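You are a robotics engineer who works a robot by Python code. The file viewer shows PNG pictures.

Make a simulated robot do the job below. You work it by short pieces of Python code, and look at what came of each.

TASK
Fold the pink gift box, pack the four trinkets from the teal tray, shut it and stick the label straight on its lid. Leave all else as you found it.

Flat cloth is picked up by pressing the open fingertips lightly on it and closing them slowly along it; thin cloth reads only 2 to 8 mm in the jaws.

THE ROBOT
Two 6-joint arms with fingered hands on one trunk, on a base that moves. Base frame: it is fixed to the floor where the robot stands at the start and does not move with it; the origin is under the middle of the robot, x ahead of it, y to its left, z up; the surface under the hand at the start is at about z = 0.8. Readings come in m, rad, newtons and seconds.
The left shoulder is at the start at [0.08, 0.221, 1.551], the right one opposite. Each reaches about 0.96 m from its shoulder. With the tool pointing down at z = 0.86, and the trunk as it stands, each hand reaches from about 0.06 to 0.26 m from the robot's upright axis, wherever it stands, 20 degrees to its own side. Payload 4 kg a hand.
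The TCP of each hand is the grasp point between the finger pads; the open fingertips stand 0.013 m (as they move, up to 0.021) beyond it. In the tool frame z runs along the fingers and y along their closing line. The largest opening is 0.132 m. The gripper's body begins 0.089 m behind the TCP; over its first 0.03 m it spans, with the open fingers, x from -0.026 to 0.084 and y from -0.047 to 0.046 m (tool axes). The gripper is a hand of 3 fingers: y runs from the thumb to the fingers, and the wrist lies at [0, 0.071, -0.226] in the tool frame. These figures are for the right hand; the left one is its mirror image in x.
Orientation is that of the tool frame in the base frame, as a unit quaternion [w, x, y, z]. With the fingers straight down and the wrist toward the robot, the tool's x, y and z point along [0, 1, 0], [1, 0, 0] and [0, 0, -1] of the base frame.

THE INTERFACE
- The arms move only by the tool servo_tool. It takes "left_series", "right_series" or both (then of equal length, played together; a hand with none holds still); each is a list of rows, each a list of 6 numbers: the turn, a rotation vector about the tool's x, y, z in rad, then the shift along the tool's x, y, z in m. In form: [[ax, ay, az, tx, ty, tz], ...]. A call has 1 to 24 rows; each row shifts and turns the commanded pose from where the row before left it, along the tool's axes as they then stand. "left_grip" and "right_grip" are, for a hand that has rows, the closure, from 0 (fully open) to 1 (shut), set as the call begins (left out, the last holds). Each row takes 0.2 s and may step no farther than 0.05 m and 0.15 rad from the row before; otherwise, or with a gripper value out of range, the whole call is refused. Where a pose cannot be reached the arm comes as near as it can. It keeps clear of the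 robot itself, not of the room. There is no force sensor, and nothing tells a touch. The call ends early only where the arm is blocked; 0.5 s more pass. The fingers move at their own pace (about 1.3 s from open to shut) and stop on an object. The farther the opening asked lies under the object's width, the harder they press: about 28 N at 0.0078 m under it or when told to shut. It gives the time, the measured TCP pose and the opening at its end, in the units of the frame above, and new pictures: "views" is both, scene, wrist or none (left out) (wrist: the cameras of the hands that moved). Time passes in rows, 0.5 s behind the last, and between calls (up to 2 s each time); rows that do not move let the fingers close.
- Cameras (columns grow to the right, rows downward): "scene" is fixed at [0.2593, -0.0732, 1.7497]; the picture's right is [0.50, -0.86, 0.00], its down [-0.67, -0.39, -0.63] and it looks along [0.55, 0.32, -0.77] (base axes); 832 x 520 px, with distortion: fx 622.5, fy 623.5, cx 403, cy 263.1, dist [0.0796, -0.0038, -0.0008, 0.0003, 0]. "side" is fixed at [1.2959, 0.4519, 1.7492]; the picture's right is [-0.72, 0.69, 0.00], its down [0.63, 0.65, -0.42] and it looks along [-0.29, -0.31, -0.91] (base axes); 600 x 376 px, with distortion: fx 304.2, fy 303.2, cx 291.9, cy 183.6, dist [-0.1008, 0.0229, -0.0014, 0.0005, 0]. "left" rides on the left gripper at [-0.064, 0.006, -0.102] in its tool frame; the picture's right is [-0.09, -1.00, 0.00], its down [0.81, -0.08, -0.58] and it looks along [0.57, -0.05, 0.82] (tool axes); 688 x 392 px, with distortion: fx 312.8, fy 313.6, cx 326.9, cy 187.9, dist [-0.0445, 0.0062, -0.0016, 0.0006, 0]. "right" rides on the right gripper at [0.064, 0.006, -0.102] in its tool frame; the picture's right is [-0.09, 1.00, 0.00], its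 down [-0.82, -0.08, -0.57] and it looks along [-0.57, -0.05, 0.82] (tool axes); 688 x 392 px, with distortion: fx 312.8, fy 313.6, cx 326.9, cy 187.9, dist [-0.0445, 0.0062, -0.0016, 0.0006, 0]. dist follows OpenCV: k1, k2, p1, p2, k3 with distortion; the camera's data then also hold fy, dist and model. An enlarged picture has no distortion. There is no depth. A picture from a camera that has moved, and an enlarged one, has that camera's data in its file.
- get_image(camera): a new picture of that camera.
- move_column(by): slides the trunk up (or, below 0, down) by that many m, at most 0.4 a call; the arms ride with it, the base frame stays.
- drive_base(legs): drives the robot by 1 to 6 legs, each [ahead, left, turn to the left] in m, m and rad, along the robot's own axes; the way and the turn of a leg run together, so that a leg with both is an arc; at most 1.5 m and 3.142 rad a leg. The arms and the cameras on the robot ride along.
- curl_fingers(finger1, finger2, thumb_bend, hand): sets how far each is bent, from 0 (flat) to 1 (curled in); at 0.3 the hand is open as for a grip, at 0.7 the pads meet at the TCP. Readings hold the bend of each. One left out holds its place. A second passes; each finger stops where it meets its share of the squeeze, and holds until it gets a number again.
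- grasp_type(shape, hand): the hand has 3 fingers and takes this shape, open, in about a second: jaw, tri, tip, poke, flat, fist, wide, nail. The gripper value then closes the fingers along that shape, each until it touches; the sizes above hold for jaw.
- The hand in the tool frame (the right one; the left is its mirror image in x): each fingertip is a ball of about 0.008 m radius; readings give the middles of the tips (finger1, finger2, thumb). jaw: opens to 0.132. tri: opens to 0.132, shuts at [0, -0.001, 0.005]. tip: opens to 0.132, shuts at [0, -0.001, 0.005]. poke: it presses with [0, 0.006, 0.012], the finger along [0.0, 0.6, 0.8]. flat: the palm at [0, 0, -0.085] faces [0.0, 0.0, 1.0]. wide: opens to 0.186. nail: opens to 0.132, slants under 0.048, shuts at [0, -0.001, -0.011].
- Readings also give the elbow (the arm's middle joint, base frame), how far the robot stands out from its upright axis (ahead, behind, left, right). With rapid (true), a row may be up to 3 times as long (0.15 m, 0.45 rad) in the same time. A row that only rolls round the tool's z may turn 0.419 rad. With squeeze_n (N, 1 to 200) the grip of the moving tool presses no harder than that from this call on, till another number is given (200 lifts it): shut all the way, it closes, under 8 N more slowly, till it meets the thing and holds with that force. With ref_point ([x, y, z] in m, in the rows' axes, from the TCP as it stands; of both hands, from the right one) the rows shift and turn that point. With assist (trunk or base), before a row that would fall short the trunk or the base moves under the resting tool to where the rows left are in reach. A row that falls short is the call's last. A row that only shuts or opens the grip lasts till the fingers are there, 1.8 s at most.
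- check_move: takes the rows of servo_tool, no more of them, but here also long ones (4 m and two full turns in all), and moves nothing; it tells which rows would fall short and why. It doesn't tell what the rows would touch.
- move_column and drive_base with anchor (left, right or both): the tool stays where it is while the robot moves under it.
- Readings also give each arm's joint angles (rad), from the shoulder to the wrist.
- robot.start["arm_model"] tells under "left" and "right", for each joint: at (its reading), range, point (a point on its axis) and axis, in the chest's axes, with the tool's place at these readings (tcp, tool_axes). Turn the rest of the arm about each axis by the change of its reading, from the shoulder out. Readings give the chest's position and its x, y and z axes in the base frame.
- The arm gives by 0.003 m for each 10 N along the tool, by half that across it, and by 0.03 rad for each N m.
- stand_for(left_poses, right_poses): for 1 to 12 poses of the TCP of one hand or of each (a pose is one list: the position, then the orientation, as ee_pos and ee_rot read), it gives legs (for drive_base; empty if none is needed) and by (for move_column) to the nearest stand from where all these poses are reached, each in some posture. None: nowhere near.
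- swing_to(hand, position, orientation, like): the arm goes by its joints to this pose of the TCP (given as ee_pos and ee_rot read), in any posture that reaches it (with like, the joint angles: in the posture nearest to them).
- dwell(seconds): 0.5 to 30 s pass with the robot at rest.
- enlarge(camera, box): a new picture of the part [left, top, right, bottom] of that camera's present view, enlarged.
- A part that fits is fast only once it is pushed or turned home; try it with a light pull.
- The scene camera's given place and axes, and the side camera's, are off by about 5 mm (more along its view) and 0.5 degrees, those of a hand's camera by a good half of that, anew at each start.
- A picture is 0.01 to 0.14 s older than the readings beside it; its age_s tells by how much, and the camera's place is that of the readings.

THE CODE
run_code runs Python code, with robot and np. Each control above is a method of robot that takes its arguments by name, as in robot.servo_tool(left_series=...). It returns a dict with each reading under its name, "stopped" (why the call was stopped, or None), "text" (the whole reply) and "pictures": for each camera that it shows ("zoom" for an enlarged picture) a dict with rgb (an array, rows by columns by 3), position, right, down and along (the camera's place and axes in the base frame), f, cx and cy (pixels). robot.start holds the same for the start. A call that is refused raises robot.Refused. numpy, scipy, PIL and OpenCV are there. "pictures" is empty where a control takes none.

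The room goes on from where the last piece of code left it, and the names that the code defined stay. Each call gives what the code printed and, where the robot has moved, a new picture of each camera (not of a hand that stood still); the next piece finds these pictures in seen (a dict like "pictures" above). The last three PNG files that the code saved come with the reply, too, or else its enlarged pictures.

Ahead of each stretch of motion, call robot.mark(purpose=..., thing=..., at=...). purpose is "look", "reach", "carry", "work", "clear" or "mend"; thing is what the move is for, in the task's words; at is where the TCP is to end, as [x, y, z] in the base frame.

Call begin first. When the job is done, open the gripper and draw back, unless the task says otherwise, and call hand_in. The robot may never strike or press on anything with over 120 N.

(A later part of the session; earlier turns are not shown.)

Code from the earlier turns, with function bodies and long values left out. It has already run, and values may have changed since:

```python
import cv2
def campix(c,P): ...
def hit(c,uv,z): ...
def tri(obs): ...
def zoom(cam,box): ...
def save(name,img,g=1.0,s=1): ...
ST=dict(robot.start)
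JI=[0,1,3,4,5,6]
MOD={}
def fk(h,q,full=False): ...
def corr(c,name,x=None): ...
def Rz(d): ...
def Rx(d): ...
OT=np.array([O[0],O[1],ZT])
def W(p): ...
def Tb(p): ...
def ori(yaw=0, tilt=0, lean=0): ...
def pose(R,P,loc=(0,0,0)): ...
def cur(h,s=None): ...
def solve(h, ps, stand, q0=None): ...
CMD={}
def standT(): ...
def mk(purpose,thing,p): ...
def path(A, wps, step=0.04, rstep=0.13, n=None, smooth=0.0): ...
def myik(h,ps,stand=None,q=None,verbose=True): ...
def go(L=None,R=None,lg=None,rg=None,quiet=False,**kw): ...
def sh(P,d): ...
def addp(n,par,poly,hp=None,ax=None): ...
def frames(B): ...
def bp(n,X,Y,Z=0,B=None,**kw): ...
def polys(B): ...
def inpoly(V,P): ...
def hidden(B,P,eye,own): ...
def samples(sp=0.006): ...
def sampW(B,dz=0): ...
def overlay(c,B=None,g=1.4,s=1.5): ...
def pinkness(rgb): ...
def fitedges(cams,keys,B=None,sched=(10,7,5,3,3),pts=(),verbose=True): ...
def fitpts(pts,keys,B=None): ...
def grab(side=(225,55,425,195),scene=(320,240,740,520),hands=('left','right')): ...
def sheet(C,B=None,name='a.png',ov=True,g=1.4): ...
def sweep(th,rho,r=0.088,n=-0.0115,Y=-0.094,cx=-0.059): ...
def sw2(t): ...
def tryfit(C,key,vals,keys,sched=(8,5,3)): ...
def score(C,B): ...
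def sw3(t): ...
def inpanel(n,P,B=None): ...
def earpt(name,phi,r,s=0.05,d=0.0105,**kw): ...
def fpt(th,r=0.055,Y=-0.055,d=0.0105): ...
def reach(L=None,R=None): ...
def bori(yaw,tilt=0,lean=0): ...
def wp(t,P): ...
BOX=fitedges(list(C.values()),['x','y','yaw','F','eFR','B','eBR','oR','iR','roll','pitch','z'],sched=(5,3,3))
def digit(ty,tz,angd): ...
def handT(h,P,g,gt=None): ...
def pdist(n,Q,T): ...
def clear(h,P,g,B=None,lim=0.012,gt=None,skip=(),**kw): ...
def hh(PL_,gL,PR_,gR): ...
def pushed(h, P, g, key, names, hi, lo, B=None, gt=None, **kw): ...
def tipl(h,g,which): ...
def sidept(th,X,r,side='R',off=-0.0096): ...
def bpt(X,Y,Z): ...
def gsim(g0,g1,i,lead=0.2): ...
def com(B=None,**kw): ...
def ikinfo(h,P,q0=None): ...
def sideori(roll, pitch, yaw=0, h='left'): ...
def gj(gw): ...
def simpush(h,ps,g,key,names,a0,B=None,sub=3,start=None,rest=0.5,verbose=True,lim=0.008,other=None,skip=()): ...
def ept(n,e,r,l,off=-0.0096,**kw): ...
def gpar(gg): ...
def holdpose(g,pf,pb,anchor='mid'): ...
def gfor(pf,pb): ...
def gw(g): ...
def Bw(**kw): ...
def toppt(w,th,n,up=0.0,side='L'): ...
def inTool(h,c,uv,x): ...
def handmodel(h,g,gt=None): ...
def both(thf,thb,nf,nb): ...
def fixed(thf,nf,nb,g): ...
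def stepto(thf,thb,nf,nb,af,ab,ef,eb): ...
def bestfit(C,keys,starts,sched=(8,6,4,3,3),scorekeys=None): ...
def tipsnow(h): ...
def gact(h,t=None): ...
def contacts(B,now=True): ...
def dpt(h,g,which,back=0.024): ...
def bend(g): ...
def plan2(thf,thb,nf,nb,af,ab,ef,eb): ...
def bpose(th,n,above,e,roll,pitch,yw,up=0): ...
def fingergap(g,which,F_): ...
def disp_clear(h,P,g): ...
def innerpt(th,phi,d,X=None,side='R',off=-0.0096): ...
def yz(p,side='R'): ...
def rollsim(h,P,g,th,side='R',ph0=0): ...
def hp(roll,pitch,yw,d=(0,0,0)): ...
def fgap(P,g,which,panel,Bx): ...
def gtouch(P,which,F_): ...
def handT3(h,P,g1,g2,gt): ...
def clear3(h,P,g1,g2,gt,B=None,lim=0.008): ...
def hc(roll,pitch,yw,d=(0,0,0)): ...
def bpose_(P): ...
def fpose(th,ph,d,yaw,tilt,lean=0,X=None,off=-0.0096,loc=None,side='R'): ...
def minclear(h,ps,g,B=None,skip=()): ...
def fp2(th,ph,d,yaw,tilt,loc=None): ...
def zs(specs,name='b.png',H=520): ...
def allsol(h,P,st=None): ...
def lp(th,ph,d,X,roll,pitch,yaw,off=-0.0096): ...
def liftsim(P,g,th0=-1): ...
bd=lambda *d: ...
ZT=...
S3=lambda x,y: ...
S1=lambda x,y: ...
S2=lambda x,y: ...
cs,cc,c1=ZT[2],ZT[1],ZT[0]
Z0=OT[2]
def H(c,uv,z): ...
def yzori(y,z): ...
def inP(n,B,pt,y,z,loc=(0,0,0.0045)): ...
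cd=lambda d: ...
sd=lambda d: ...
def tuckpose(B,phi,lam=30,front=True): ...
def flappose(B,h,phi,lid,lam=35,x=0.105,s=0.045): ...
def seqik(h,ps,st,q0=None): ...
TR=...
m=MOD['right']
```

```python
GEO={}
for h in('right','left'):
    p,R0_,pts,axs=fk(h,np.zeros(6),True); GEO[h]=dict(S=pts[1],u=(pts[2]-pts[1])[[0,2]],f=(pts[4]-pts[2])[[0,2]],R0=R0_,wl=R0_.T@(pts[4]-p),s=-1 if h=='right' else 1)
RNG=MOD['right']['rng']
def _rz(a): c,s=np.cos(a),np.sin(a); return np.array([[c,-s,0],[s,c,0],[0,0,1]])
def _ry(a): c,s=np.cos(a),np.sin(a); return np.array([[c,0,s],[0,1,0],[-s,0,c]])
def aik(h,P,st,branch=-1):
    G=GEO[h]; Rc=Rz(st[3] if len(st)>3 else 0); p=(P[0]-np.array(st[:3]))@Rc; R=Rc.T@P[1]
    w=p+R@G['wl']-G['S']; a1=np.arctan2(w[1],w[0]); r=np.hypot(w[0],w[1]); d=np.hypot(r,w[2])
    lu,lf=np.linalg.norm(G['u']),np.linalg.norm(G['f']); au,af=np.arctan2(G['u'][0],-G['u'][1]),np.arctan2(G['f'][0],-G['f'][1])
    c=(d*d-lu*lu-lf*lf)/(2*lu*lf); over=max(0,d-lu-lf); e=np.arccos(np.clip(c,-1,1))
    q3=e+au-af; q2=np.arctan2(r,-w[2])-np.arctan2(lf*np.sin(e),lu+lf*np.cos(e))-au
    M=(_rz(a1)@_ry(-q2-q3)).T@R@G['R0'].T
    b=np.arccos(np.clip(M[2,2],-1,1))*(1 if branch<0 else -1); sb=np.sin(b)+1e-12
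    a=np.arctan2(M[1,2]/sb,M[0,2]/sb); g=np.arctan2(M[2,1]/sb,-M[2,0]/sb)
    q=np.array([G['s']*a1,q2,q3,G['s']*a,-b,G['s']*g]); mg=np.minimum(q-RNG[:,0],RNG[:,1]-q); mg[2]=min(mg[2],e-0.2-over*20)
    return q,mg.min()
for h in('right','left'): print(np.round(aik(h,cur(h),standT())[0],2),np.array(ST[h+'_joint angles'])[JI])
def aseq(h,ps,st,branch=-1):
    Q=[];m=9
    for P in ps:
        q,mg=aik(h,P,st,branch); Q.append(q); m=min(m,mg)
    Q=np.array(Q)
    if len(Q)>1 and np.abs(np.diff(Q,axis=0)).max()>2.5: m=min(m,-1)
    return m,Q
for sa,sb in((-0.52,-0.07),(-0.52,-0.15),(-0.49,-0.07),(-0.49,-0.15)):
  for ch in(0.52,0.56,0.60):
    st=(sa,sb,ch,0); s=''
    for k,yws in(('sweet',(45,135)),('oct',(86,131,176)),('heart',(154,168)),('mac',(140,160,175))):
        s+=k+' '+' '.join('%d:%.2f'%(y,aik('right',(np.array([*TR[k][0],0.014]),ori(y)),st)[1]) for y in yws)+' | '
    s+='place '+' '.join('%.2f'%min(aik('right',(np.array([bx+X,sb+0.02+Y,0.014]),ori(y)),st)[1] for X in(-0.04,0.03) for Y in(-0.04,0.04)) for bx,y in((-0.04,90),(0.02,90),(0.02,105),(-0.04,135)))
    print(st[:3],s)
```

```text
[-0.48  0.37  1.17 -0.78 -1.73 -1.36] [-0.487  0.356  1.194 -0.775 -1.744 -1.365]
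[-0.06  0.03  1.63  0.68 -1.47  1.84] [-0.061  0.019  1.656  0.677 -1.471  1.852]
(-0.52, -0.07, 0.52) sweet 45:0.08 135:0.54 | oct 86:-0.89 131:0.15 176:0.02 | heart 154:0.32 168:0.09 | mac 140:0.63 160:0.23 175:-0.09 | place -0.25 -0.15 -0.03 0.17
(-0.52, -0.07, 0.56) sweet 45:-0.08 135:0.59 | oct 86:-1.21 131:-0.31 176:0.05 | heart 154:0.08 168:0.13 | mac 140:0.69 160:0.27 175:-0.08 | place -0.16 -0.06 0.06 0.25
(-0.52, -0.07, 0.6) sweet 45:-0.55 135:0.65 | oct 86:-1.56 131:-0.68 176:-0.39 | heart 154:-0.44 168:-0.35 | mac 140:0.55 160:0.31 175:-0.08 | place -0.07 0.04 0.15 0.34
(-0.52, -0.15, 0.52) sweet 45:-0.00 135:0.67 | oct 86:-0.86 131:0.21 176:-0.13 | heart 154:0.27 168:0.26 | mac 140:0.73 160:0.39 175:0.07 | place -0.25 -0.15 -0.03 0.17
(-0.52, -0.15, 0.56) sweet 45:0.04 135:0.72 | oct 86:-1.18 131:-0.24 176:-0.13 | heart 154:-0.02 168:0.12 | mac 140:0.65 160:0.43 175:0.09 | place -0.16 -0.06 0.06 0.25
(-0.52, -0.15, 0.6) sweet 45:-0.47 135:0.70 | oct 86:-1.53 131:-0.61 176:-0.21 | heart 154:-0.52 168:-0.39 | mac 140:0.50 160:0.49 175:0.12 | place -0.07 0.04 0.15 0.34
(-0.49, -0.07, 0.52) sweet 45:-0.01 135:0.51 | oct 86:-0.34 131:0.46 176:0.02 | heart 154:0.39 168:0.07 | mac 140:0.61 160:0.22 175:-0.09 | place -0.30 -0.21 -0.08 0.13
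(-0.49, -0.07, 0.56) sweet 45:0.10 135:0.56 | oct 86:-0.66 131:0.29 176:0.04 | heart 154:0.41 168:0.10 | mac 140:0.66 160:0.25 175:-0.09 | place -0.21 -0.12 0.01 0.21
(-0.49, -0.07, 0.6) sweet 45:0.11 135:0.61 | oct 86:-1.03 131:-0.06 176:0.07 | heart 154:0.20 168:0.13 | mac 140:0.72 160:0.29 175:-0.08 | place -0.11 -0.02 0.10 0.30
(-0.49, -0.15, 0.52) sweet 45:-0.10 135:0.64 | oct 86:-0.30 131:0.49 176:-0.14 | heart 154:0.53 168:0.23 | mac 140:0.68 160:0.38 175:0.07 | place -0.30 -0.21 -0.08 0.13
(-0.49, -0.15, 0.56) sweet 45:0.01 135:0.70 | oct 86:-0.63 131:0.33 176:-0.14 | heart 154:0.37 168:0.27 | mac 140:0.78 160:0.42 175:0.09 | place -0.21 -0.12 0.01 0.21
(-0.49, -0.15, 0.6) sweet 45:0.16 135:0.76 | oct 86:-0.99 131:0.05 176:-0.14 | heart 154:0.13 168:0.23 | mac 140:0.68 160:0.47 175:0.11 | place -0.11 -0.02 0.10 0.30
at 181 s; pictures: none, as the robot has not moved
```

```python
def flappose2(B,h,phi,lid,lam,out='f',x=0.105,s=0.045):
    n='flR' if h=='right' else 'flL'; sg=-1 if h=='right' else 1
    Bx=dict(B,lid=lid,flR=phi,flL=phi,tuck=60); return inP(n,Bx,(0.1515+x,sg*(0.1075+s),-0.0008),(0,0,-1 if out=='f' else 1),(-cd(lam),-sg*sd(lam),0)),Bx
print('tuck: dist, chest, variant, lam, phi0 -> margin')
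for dist_ in(0.46,0.52):
  for ch in(0.56,0.66,0.76):
    st=(-0.5,0,ch,0); B=Bw(x=-0.5+dist_,y=0.02,yaw=0); s=''
    for fr in(True,False):
        for lam in(0,30):
            s+=('F' if fr else 'B')+'%d '%lam+' '.join('%.2f'%aseq('right',[tuckpose(B,p,lam,fr)[0] for p in np.linspace(p0,120,7)],st)[0] for p0 in(0,15,30))+' | '
    print(dist_,ch,s)
print('flaps')
for dist_ in(0.46,0.52):
  for ch in(0.56,0.66,0.76):
    st=(-0.5,0,ch,0); B=Bw(x=-0.5+dist_,y=0.0,yaw=0); s=''
    for out in 'ft':
        for lam in(20,40,60,80):
            s+=out+'%d '%lam+' '.join('%.2f'%aseq('right',[flappose2(B,'right',p,0,lam,out)[0] for p in np.linspace(p0,95,6)],st)[0] for p0 in(0,30))+'/%.2f'%aseq('right',[flappose2(B,'right',93,l,lam,out)[0] for l in(0,20,40,55)],st)[0]+' | '
    print(dist_,ch,s)
```

```text
tuck: dist, chest, variant, lam, phi0 -> margin
0.46 0.56 F0 -1.00 -1.00 -0.01 | F30 -1.00 -1.00 -1.00 | B0 -0.40 -0.40 -0.38 | B30 -0.48 -0.46 -0.41 | 
0.46 0.66 F0 -1.00 -0.23 -0.23 | F30 -1.00 -1.00 0.08 | B0 -0.38 -0.35 -0.30 | B30 -0.43 -0.38 -0.28 | 
0.46 0.76 F0 -1.51 -1.51 -1.51 | F30 -1.04 -1.04 -1.04 | B0 -1.04 -0.67 -0.27 | B30 -0.26 -0.21 -0.10 | 
0.52 0.56 F0 -1.00 -1.00 -0.07 | F30 -1.00 -1.00 -1.00 | B0 -0.39 -0.38 -0.34 | B30 -0.46 -0.42 -0.36 | 
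0.52 0.66 F0 -1.00 -0.84 -0.84 | F30 -1.00 -1.00 -0.01 | B0 -0.76 -0.41 -0.18 | B30 -0.34 -0.31 -0.22 | 
0.52 0.76 F0 -2.28 -2.28 -2.28 | F30 -1.67 -1.67 -1.67 | B0 -1.94 -1.58 -1.18 | B30 -0.77 -0.07 -0.02 | 
flaps
0.46 0.56 f20 -0.75 -0.51/0.13 | f40 -0.66 -0.36/0.19 | f60 -0.59 -0.23/0.15 | f80 -0.54 -0.13/0.14 | t20 -0.23 -0.23/-0.21 | t40 -0.02 -0.02/0.01 | t60 0.16 0.21/0.24 | t80 0.10 0.33/0.09 | 
0.46 0.66 f20 -0.53 -0.36/0.37 | f40 -0.48 -0.24/0.23 | f60 -0.42 -0.15/0.06 | f80 -0.42 -0.10/-0.20 | t20 -0.06 -0.06/-0.04 | t40 -0.01 0.15/0.18 | t60 -0.09 0.34/0.19 | t80 -1.00 0.06/-0.62 | 
0.46 0.76 f20 -0.24 -0.15/0.60 | f40 -0.16 -0.07/0.08 | f60 -0.76 -0.02/-0.61 | f80 -1.73 0.00/-2.14 | t20 -0.07 0.14/0.17 | t40 -1.00 0.33/0.36 | t60 -1.00 0.17/-1.00 | t80 -1.00 -1.00/-2.49 | 
0.52 0.56 f20 -0.62 -0.45/0.17 | f40 -0.56 -0.31/0.32 | f60 -0.49 -0.18/0.31 | f80 -0.39 -0.09/0.21 | t20 -0.15 -0.15/-0.13 | t40 0.06 0.06/0.09 | t60 0.12 0.30/0.33 | t80 0.05 0.45/0.20 | 
0.52 0.66 f20 -0.37 -0.29/0.39 | f40 -0.29 -0.19/0.47 | f60 -0.58 -0.09/0.18 | f80 -1.36 -0.05/-0.54 | t20 0.00 0.02/0.04 | t40 -0.03 0.22/0.25 | t60 -0.12 0.43/0.32 | t80 -1.00 0.10/-0.96 | 
0.52 0.76 f20 -0.54 -0.06/0.61 | f40 -0.97 0.01/0.24 | f60 -1.69 0.07/-0.89 | f80 -2.59 -0.36/-2.44 | t20 -0.09 0.22/0.24 | t40 -1.00 0.40/0.31 | t60 -1.00 0.20/-1.28 | t80 -1.00 -1.00/-2.80 |
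at 181 s; pictures: none, as the robot has not moved
```

```python
def topv(c,z,a0,a1,b0,b1,res=0.0003,g=1.3,grid=0.02):
    A_=np.arange(a1,a0,-res); B_=np.arange(b1,b0,-res); aa,bb=np.meshgrid(A_,B_,indexing='ij')
    uv=campix(c,W(np.stack([aa.ravel(),bb.ravel(),np.full(aa.size,z)],1))).astype(np.float32).reshape(*aa.shape,2)
    im=np.clip(cv2.remap(c['rgb'],uv[...,0],uv[...,1],cv2.INTER_CUBIC)*g,0,255).astype(np.uint8)
    for a in np.arange(np.ceil(a0/grid)*grid,a1,grid):
        y=int((a1-a)/res); cv2.line(im,(0,y),(12,y),(255,0,0),1); cv2.putText(im,'%.2f'%a,(14,y+4),0,0.4,(0,0,255),1)
        for b in np.arange(np.ceil(b0/grid)*grid,b1,grid): cv2.circle(im,(int((b1-b)/res),y),1,(255,255,0),-1)
    for b in np.arange(np.ceil(b0/grid)*grid,b1,grid):
        x=int((b1-b)/res); cv2.putText(im,'%.2f'%b,(x-18,14),0,0.4,(0,0,255),1)
    return im
# rim height from a point pair on the left rim
for z in(0.010,0.014,0.018):
    a_=[H(c1,S1(*p),z) for p in((300,497),(600,403))]; b_=[H(cc,S2(*p),z) for p in((1300,425),(1550,140))]
    f_=lambda L,a:np.interp(a,sorted([p[0] for p in L]),[p[1] for p in sorted(L,key=lambda p:p[0])])
    print(z,np.round(a_,4)[:,:2].tolist(),np.round(b_,4)[:,:2].tolist(),round(f_(a_,0.2),4),round(f_(b_,0.2),4))
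save('b.png',np.hstack([topv(c1,0.012,0.08,0.33,-0.51,-0.26),topv(cc,0.012,0.08,0.33,-0.51,-0.26)]))
```

```text
0.01 [[0.2689, -0.2844], [0.1292, -0.2943]] [[0.1168, -0.2977], [0.2439, -0.287]] -0.2892 -0.2907
0.014 [[0.2689, -0.2805], [0.1297, -0.2904]] [[0.1143, -0.2977], [0.2408, -0.287]] -0.2854 -0.2905
0.018 [[0.2688, -0.2767], [0.1303, -0.2865]] [[0.1119, -0.2977], [0.2378, -0.2871]] -0.2816 -0.2903
at 181 s; pictures: b.png
```

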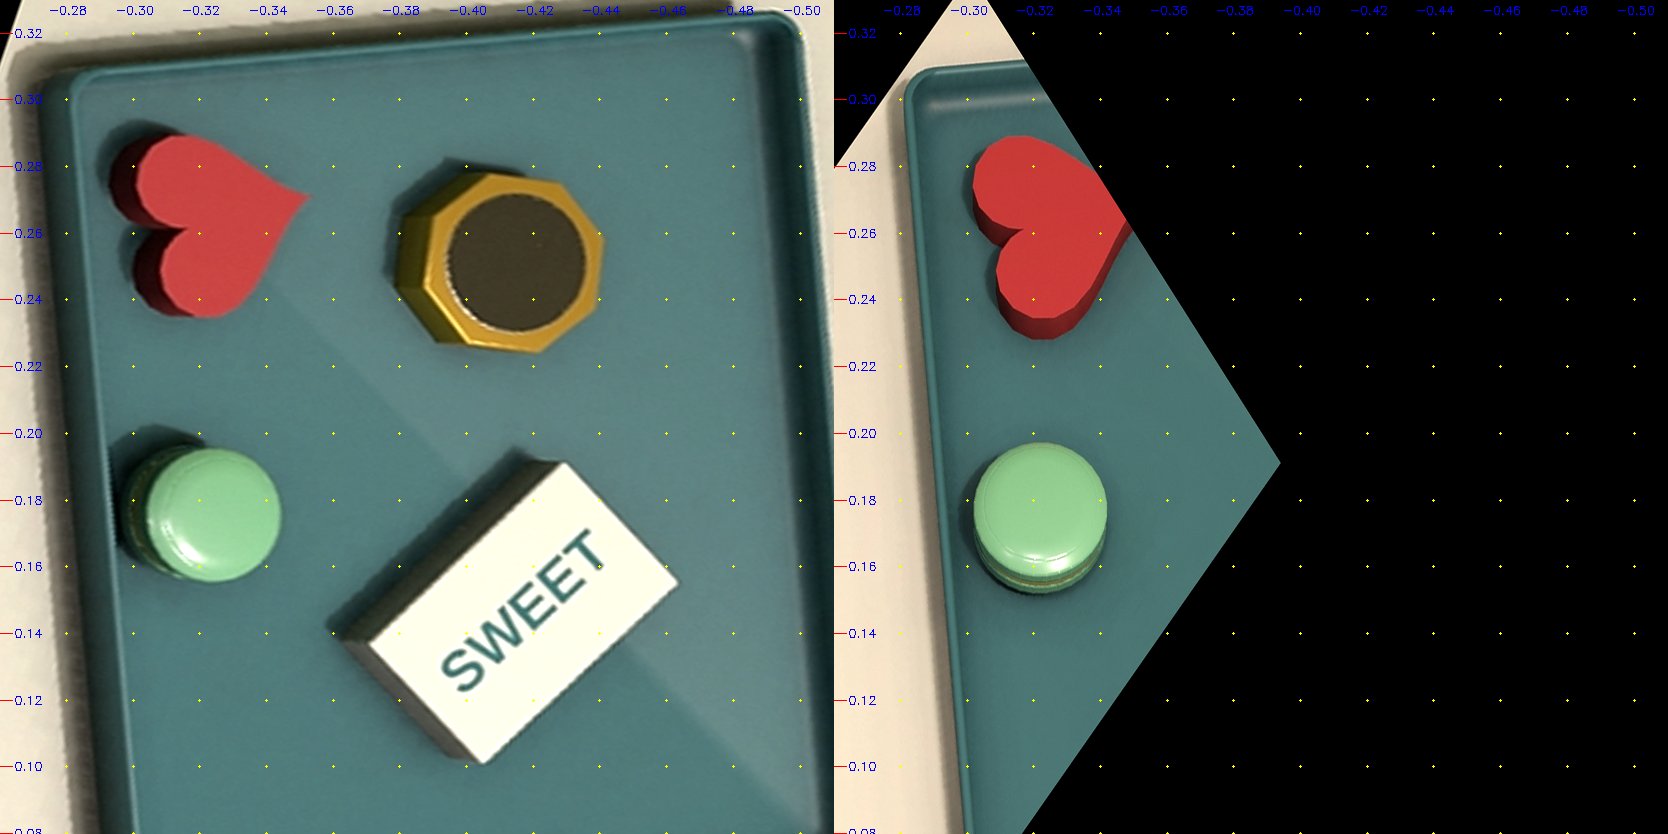

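```python
BN=Bw(x=0.02,y=-0.04,yaw=0)
def lidori(B,h,lid,lam,yaw):
    # hand in front of the lid, fingers outward; lam: angle from the lid's direction, yaw: closing axis turned toward the robot
    sg=-1 if h=='right' else 1; t,R=frames(dict(B,lid=lid))['lid']
    Rl=yzori((0,sg,0),(-cd(lam),0,-sd(lam))); return R@Rx(sg*yaw)@Rl
for st in((-0.495,-0.12,0.58,0),(-0.495,-0.12,0.64,0),(-0.495,-0.12,0.70,0),(-0.55,-0.04,0.62,0)):
    s=''
    for h in('right','left'):
        sg=-1 if h=='right' else 1
        for lam in(45,60,75):
            ps=[(bp('lid',0.1515+0.10,sg*0.125,0.0,BN),lidori(BN,h,0,lam,-18)),(bp('lid',0.2515,sg*0.10,0.025,BN),lidori(BN,h,0,lam,15))]+[(bp('lid',0.2515,sg*0.09,0.04,dict(BN,lid=l)),lidori(BN,h,l,lam,0)) for l in(0,20,40,58)]
            m,Q=aseq(h,ps,st); s+='%s%d %.2f (q5 %.1f..%.1f) '%(h[0],lam,m,Q[:,4].min(),Q[:,4].max())
    print(st,s)
    s=''
    for yw in(0,20,40):
        ps=[(np.array([0.02-x,-0.06,z]),ori(yw,t)) for x,z,t in((0.0,0.2,105),(0.03,0.2,125),(0.07,0.16,90),(0.085,0.10,55),(0.085,0.07,45))]
        m,Q=aseq('right',ps,st); s+='tuck yaw%d %.2f (q5 %.1f..%.1f) '%(yw,m,Q[:,4].min(),Q[:,4].max())
    for yw,t in((0,90),(0,70),(15,80)):
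        s+='label %.2f %.2f '%(aik('right',(np.array([-0.135,-0.475,0.075]),ori(yw,t)),st)[1],aik('right',(np.array([-0.03,-0.06,0.085]),ori(yw,t)),st)[1])
    print('   ',s)
st=(-0.495,-0.12,0.58,0)
for k,yws in(('sweet',(45,135)),('oct',(131,150)),('heart',(154,168)),('mac',(165,170,175))): print(k,['%d:%.2f'%(y,aik('right',(np.array([*TR[k][0],0.013]),ori(y)),st)[1]) for y in yws])
for y in(100,110,120,130): print(y,['%.2f'%min(aik('right',(bp('base',X,Y,z,BN),ori(y,t)),st)[1] for X in(-0.035,0.035) for Y in(-0.045,0.045)) for z,t in((0.014,0),(0.11,0),(0.11,10))])
```

```text
(-0.495, -0.12, 0.58, 0) r45 -0.06 (q5 -1.5..-0.2) r60 -0.07 (q5 -1.3..-0.2) r75 -0.01 (q5 -1.1..-0.2) l45 0.23 (q5 -1.8..-0.8) l60 0.40 (q5 -1.6..-0.8) l75 0.48 (q5 -1.5..-0.7) 
    tuck yaw0 0.17 (q5 -1.8..-1.0) tuck yaw20 0.18 (q5 -1.8..-0.5) tuck yaw40 0.19 (q5 -1.8..-0.2) label 0.54 0.82 label 0.38 0.56 label 0.54 0.69 
(-0.495, -0.12, 0.64, 0) r45 -0.13 (q5 -1.4..-0.1) r60 -0.11 (q5 -1.2..-0.3) r75 -0.29 (q5 -1.6..-0.2) l45 0.32 (q5 -1.7..-0.8) l60 0.48 (q5 -1.5..-0.8) l75 0.11 (q5 -1.6..-0.5) 
    tuck yaw0 0.34 (q5 -1.7..-1.0) tuck yaw20 0.36 (q5 -1.6..-0.5) tuck yaw40 0.37 (q5 -1.6..-0.3) label 0.60 0.82 label 0.57 0.72 label 0.68 0.88 
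(-0.495, -0.12, 0.7, 0) r45 -0.16 (q5 -1.3..-0.2) r60 -0.27 (q5 -1.4..-0.2) r75 -1.41 (q5 -1.6..-0.2) l45 0.42 (q5 -1.6..-0.8) l60 0.13 (q5 -1.5..-0.7) l75 -1.16 (q5 -1.8..-0.4) 
    tuck yaw0 0.52 (q5 -1.5..-0.9) tuck yaw20 0.53 (q5 -1.5..-0.4) tuck yaw40 -1.00 (q5 -1.5..-0.3) label 0.69 0.79 label 0.63 0.88 label 0.71 0.98 
(-0.55, -0.04, 0.62, 0) r45 0.46 (q5 -1.5..-0.5) r60 0.31 (q5 -1.4..-0.6) r75 0.03 (q5 -1.5..-0.5) l45 0.46 (q5 -1.5..-0.5) l60 0.32 (q5 -1.4..-0.6) l75 0.02 (q5 -1.5..-0.5) 
    tuck yaw0 0.29 (q5 -1.7..-0.7) tuck yaw20 0.31 (q5 -1.7..-0.2) tuck yaw40 0.30 (q5 -1.7..-0.5) label 0.79 0.95 label 0.66 0.78 label 0.63 0.79 
sweet ['45:0.13', '135:0.68']
oct ['131:0.14', '150:0.30']
heart ['154:0.24', '168:0.23']
mac ['165:0.27', '170:0.15', '175:0.03']
100 ['0.03', '-0.17', '-0.14']
110 ['0.12', '-0.08', '-0.06']
120 ['0.21', '0.01', '0.02']
130 ['0.30', '0.10', '0.10']
at 181 s; pictures: none, as the robot has not moved
```

```python
def carry(P,B0,B1,t):
    c0=np.array([B0['x'],B0['y'],0]); c1_=np.array([B1['x'],B1['y'],0]); Rm=Rz((B1['yaw']-B0['yaw'])*t)
    return (c0+(c1_-c0)*t+Rm@(P[0]-c0),Rm@P[1])
Lc=sh(CMD['left'],(0,0,0.0042)); Rc_=sh(CMD['right'],(0.002,0.003,0.016))
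ts=[0,0.12,0.34,0.58,0.82,1.0]
L=[carry(Lc,BOX,BN,t) for t in ts]; R=[carry(Rc_,BOX,BN,t) for t in ts]
print(reach(L,R)); myik('left',L); myik('right',R)
assert 'every' in reach(L,R)
mk('carry','pink gift box',L[-1][0])
go(L,R)
C=grab(side=(215,45,415,195),scene=(380,200,800,500))
BOX2=bestfit(C,['x','y','yaw','F','B','oL','oR'],[dict(x=0.02,y=-0.04,yaw=y_) for y_ in(0,3)])
sheet(C,BOX2)
```

```text
every row is in reach
left 6 rows; ik err 0.0000 margin,row,joint (np.float64(0.53), 3, 4) max dq 0.15 q end [-0.14  0.44  1.08  0.7  -1.45  1.64]
right 6 rows; ik err 0.0000 margin,row,joint (np.float64(0.24), 0, 4) max dq 0.10 q end [-0.32  0.61  0.81 -0.77 -1.71 -1.22]
NOTE ["left joints allow a turn about the tool's z of: [2.094, -1.222]", "right joints allow a turn about the tool's z of: [0.873, -1.571]"]
left [-0.0007  0.0775  0.0208] yaw,tilt,lean [89.8 -0.1 -0.2] gap 0.0104  err(mm) [ 1.1 -2.8  1.9] rot [-0.1 -0.3 -0. ]
   tips [[0.0108, 0.0802, 0.0168], [-0.0132, 0.0813, 0.0164], [-0.0008, 0.0602, 0.0197]] q [-0.141  0.412  1.141  0.696 -1.47   1.656]
right [ 0.019  -0.1297  0.029 ] yaw,tilt,lean [89.9 -7.1  0.2] gap 0.0859  err(mm) [1.1 0.6 0.3] rot [-0.1  0.2  0.2]
   tips [[0.0073, -0.0797, 0.018], [0.0318, -0.0796, 0.017], [0.0183, -0.1817, 0.032]] q [-0.332  0.585  0.86  -0.773 -1.728 -1.244]
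t 183.4 stand [-0.601 -0.001  0.619  0.451] stopped None
{'x': 0.02, 'y': -0.044, 'yaw': -0.8, 'F': 84.9, 'B': 84.6, 'oL': 84.3, 'oR': 88.3} n [759, 601, 151, 201] med 0.93
at 183 s; pictures: scene, right, left, side, a.png
```

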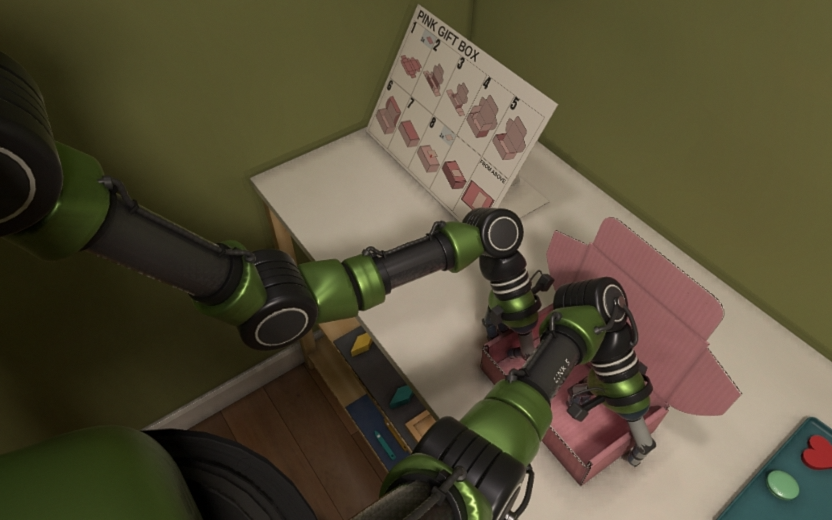

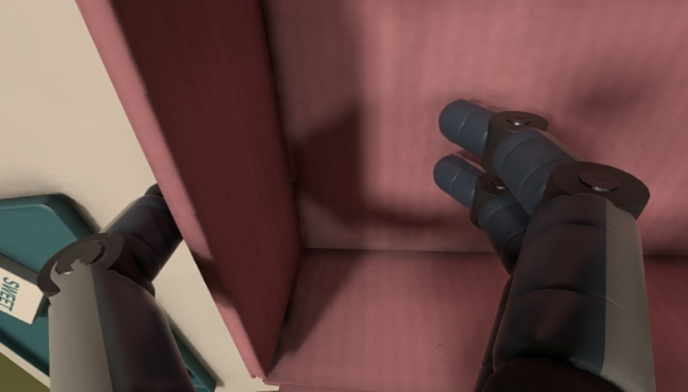

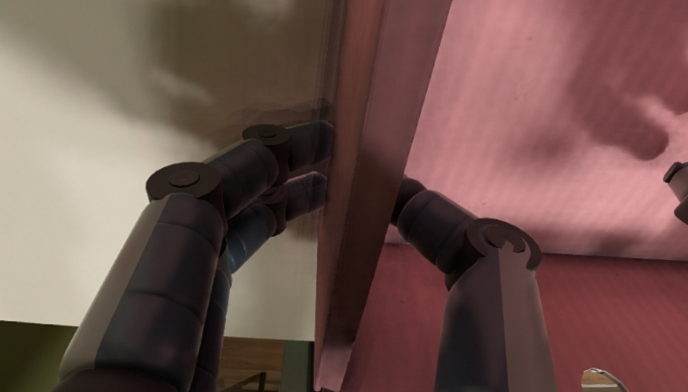

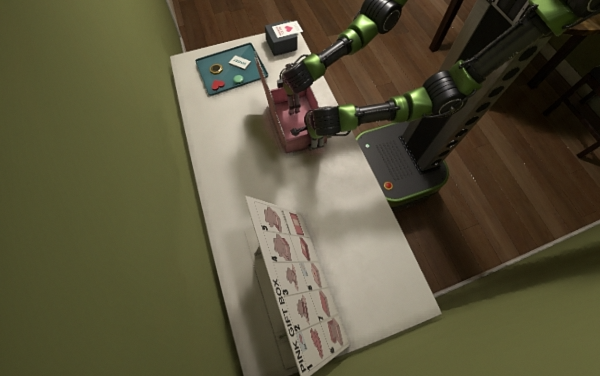

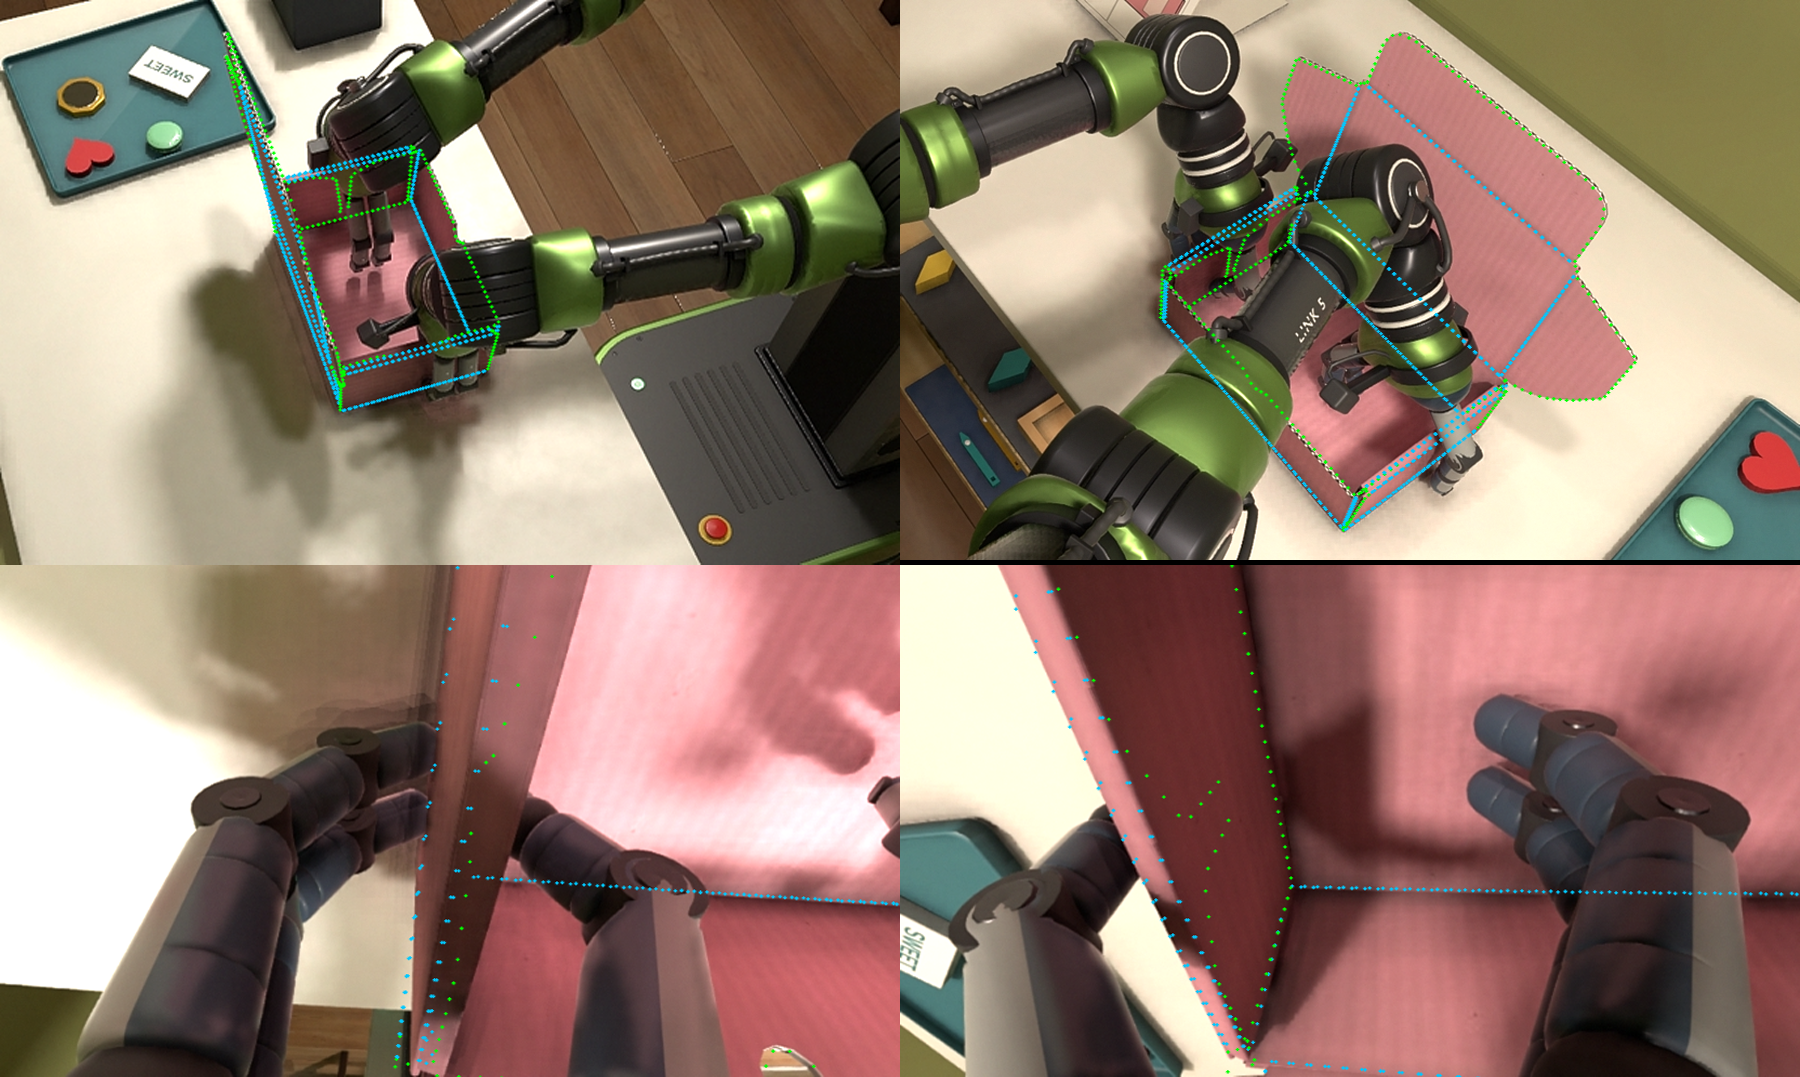

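```python
BOX.update(BOX2); BOX.update(oL=89,oR=88.5,B=84)
G3=0.6; FL3=(tipl('left',G3,'f1')+tipl('left',G3,'f2'))/2
GR3=0.27; FR3=(tipl('right',GR3,'f1')+tipl('right',GR3,'f2'))/2
eL=cur('left')[0]-CMD['left'][0]; eL[2]=0; eR=cur('right')[0]-CMD['right'][0]; eR[2]=0
TLp=sh(pose(bori(90,-3),bpt(-0.012,0.1145,0.092),FL3),-eL); TRp=sh(pose(bori(90,-3),bpt(-0.005,-0.1155,0.092),FR3),-eR)
L0=sh(CMD['left'],(0,0,-0.002))
L=[L0,L0]+path(L0,[sh(L0,(0.003,-0.012,0.072)),TLp],n=5,smooth=0.4)
R=path(CMD['right'],[sh(CMD['right'],(0,-0.012,0.055)),sh(TRp,(0,0.025,0.006)),TRp],n=7,smooth=0.4)
print(minclear('left',path(L[2],L[3:],n=30),G3),minclear('right',path(R[0],R[1:],n=30),GR3))
print([hh(a,G3,b,GR3) for a,b in zip(L,R)])
assert 'every' in reach(L,R)
mk('reach','tops of the side walls',TRp[0])
go(L,R,lg=gw(G3),rg=GR3)
print(ST['left_fingertips'],ST['right_fingertips'])
C=grab(side=(215,45,415,195),scene=(380,200,800,500))
BOX2=bestfit(C,['x','y','yaw','F','B','oL','oR'],[{}])
sheet(C,BOX2)
```

```text
{'iL': (8.2, 'f1tip', 29), 'oL': (5.5, 'f2tip', 26), 'sL': (6.1, 'f2tip', 26), 'eFL': (11.8, 'f2tip', 27)} {'oR': (7.4, 'f2tip', 29), 'sR': (7.3, 'f1tip', 29), 'iR': (7.8, 'f1tip', 29), 'eFR': (15.2, 'f1tip', 29), 'eBR': (19.3, 'f2tip', 29)}
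['wrist/wrist 59', 'wrist/wrist 73', 'wrist/wrist 75', 'wrist/wrist 83', 'wrist/wrist 94', 'wrist/wrist 102', 'wrist/wrist 104']
NOTE ["left joints allow a turn about the tool's z of: [0.698, -1.047]", "right joints allow a turn about the tool's z of: [0.349, -1.396]"]
left [0.0077 0.0389 0.1007] yaw,tilt,lean [89.2 -3.1 -0.1] gap 0.0522  err(mm) [-0.3 -0.4  1.4] rot [-0.1 -0.1 -0. ]
   tips [[0.0199, 0.0725, 0.0938], [-0.0031, 0.0725, 0.0939], [0.0073, 0.0036, 0.0985]] q [-0.188  0.449  1.309  0.738 -1.588  1.817]
right [ 0.0108 -0.2159  0.1016] yaw,tilt,lean [89.4 -3.2 -0.3] gap 0.0969  err(mm) [-0.8 -0.   1.2] rot [-0.2 -0.3  0.2]
   tips [[-0.0005, -0.1602, 0.0933], [0.0233, -0.1612, 0.0929], [0.0107, -0.2728, 0.1006]] q [-0.159  0.449  1.312 -0.77  -1.822 -1.571]
t 186.1 stand [-0.601 -0.001  0.619  0.451] stopped None
[[-0.0117, 0.0341, 0.0051], [0.0113, 0.0338, 0.0049], [-0.0001, -0.0351, 0.0041]] [[0.0119, 0.056, 0.0051], [-0.0119, 0.0552, 0.0057], [-0.0005, -0.0568, 0.0042]]
{'x': 0.0189, 'y': -0.0444, 'yaw': -0.4, 'F': 85.5, 'B': 84.4, 'oL': 87.3, 'oR': 89.3} n [853, 545, 298, 171] med 1.03
at 186 s; pictures: scene, right, left, side, a.png
```

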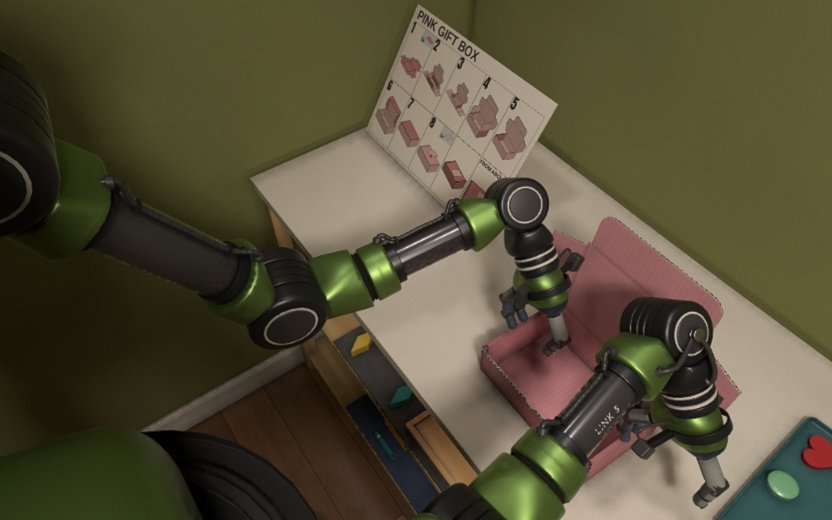

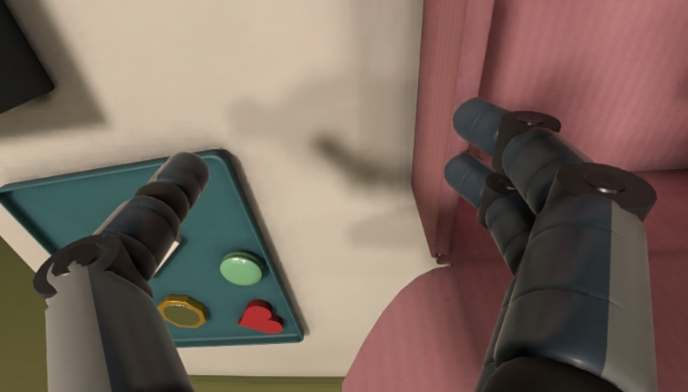

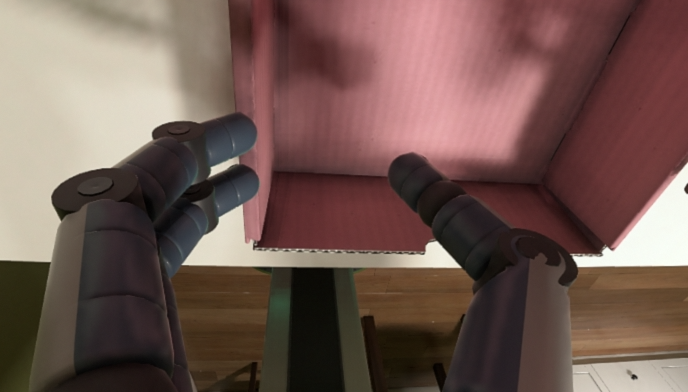

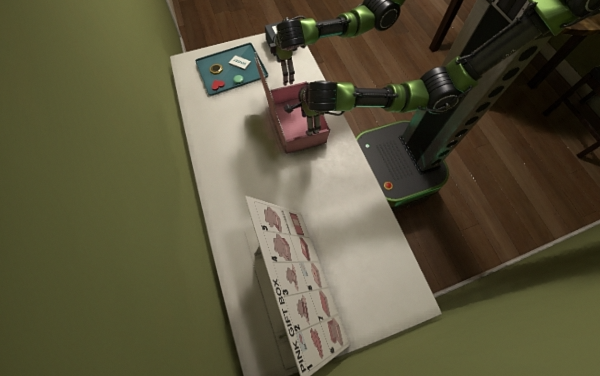

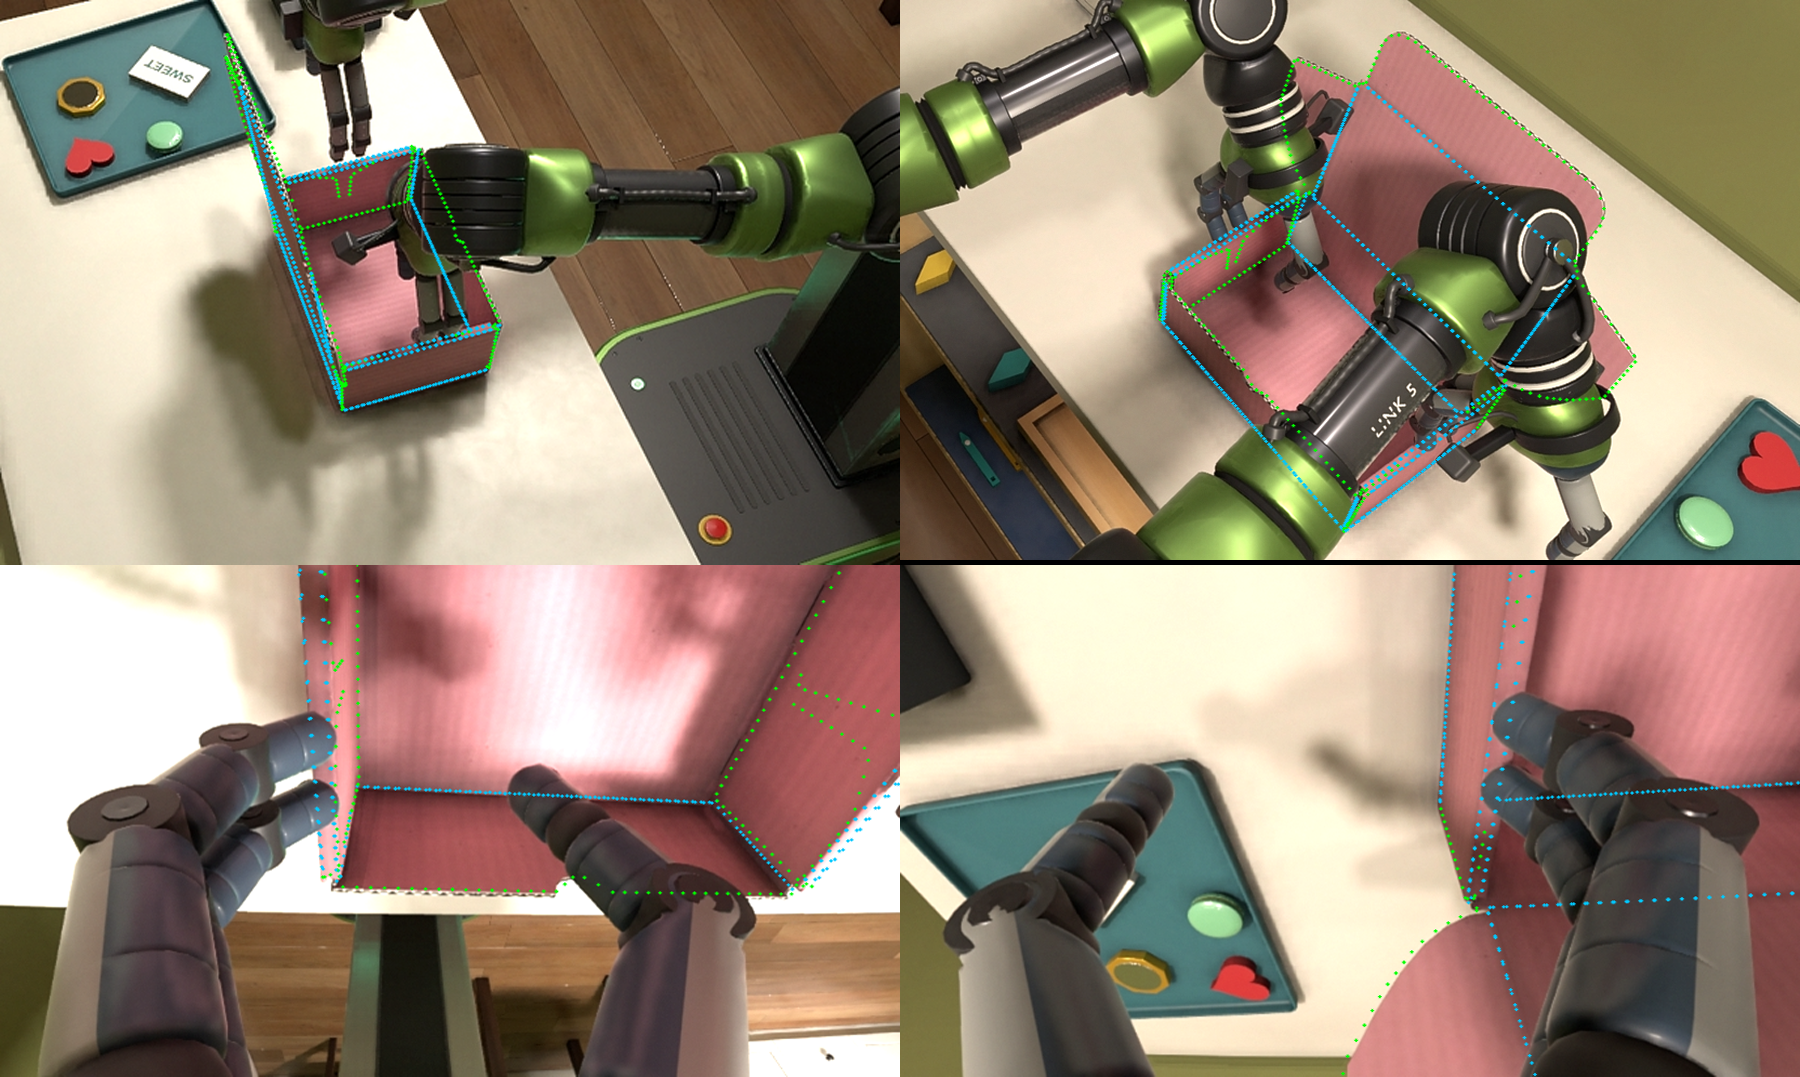

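```python
BOX.update(BOX2)
Zb=[corr(zoom('left',(560,0,688,110)),'left'),corr(zoom('scene',(480,335,560,400)),'scene')]
L=[sh(CMD['left'],(0,-0.0005,-0.008)),sh(CMD['left'],(0,-0.0005,-0.0145))]; R=[sh(CMD['right'],(0,0.0015,-0.008)),sh(CMD['right'],(0,0.0015,-0.0145))]
mk('work','tops of the side walls',R[-1][0])
go(L,R)
Za=[corr(zoom('left',(560,0,688,110)),'left'),corr(zoom('scene',(480,335,560,400)),'scene')]
f_=lambda z:cv2.resize(np.clip(z['rgb']*2.0,0,255).astype(np.uint8),(880,540))
save('b.png',np.vstack([np.hstack([f_(Zb[i]),f_(Za[i])]) for i in(0,1)]))
C=grab(side=(215,45,415,195),scene=(380,200,800,500))
BOX2=bestfit(C,['x','y','yaw','F','B','oL','oR'],[{}])
```

```text
NOTE ["left joints allow a turn about the tool's z of: [0.873, -1.047]", "right joints allow a turn about the tool's z of: [0.349, -1.396]"]
left [0.0062 0.0385 0.0906] yaw,tilt,lean [89.1 -2.8 -0.4] gap 0.0531  err(mm) [-1.7 -0.4  5.8] rot [ 0.2 -0.4 -0.1]
   tips [[0.0185, 0.0721, 0.0839], [-0.0045, 0.0721, 0.0839], [0.0058, 0.0032, 0.0882]] q [-0.19   0.45   1.274  0.735 -1.562  1.794]
right [ 0.0122 -0.2133  0.0915] yaw,tilt,lean [89.4 -2.6 -0.4] gap 0.0963  err(mm) [0.6 1.1 5.6] rot [ 0.4 -0.4  0.2]
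   tips [[0.0009, -0.1574, 0.0838], [0.0248, -0.1581, 0.0845], [0.0122, -0.2702, 0.0899]] q [-0.159  0.45   1.279 -0.756 -1.798 -1.545]
t 186.8 stand [-0.604 -0.001  0.619  0.451] stopped None
{'x': 0.019, 'y': -0.0447, 'yaw': -0.4, 'F': 86.0, 'B': 84.6, 'oL': 86.9, 'oR': 89.4} n [847, 546, 289, 175] med 1.02
at 187 s; pictures: scene, right, left, side, b.png
```

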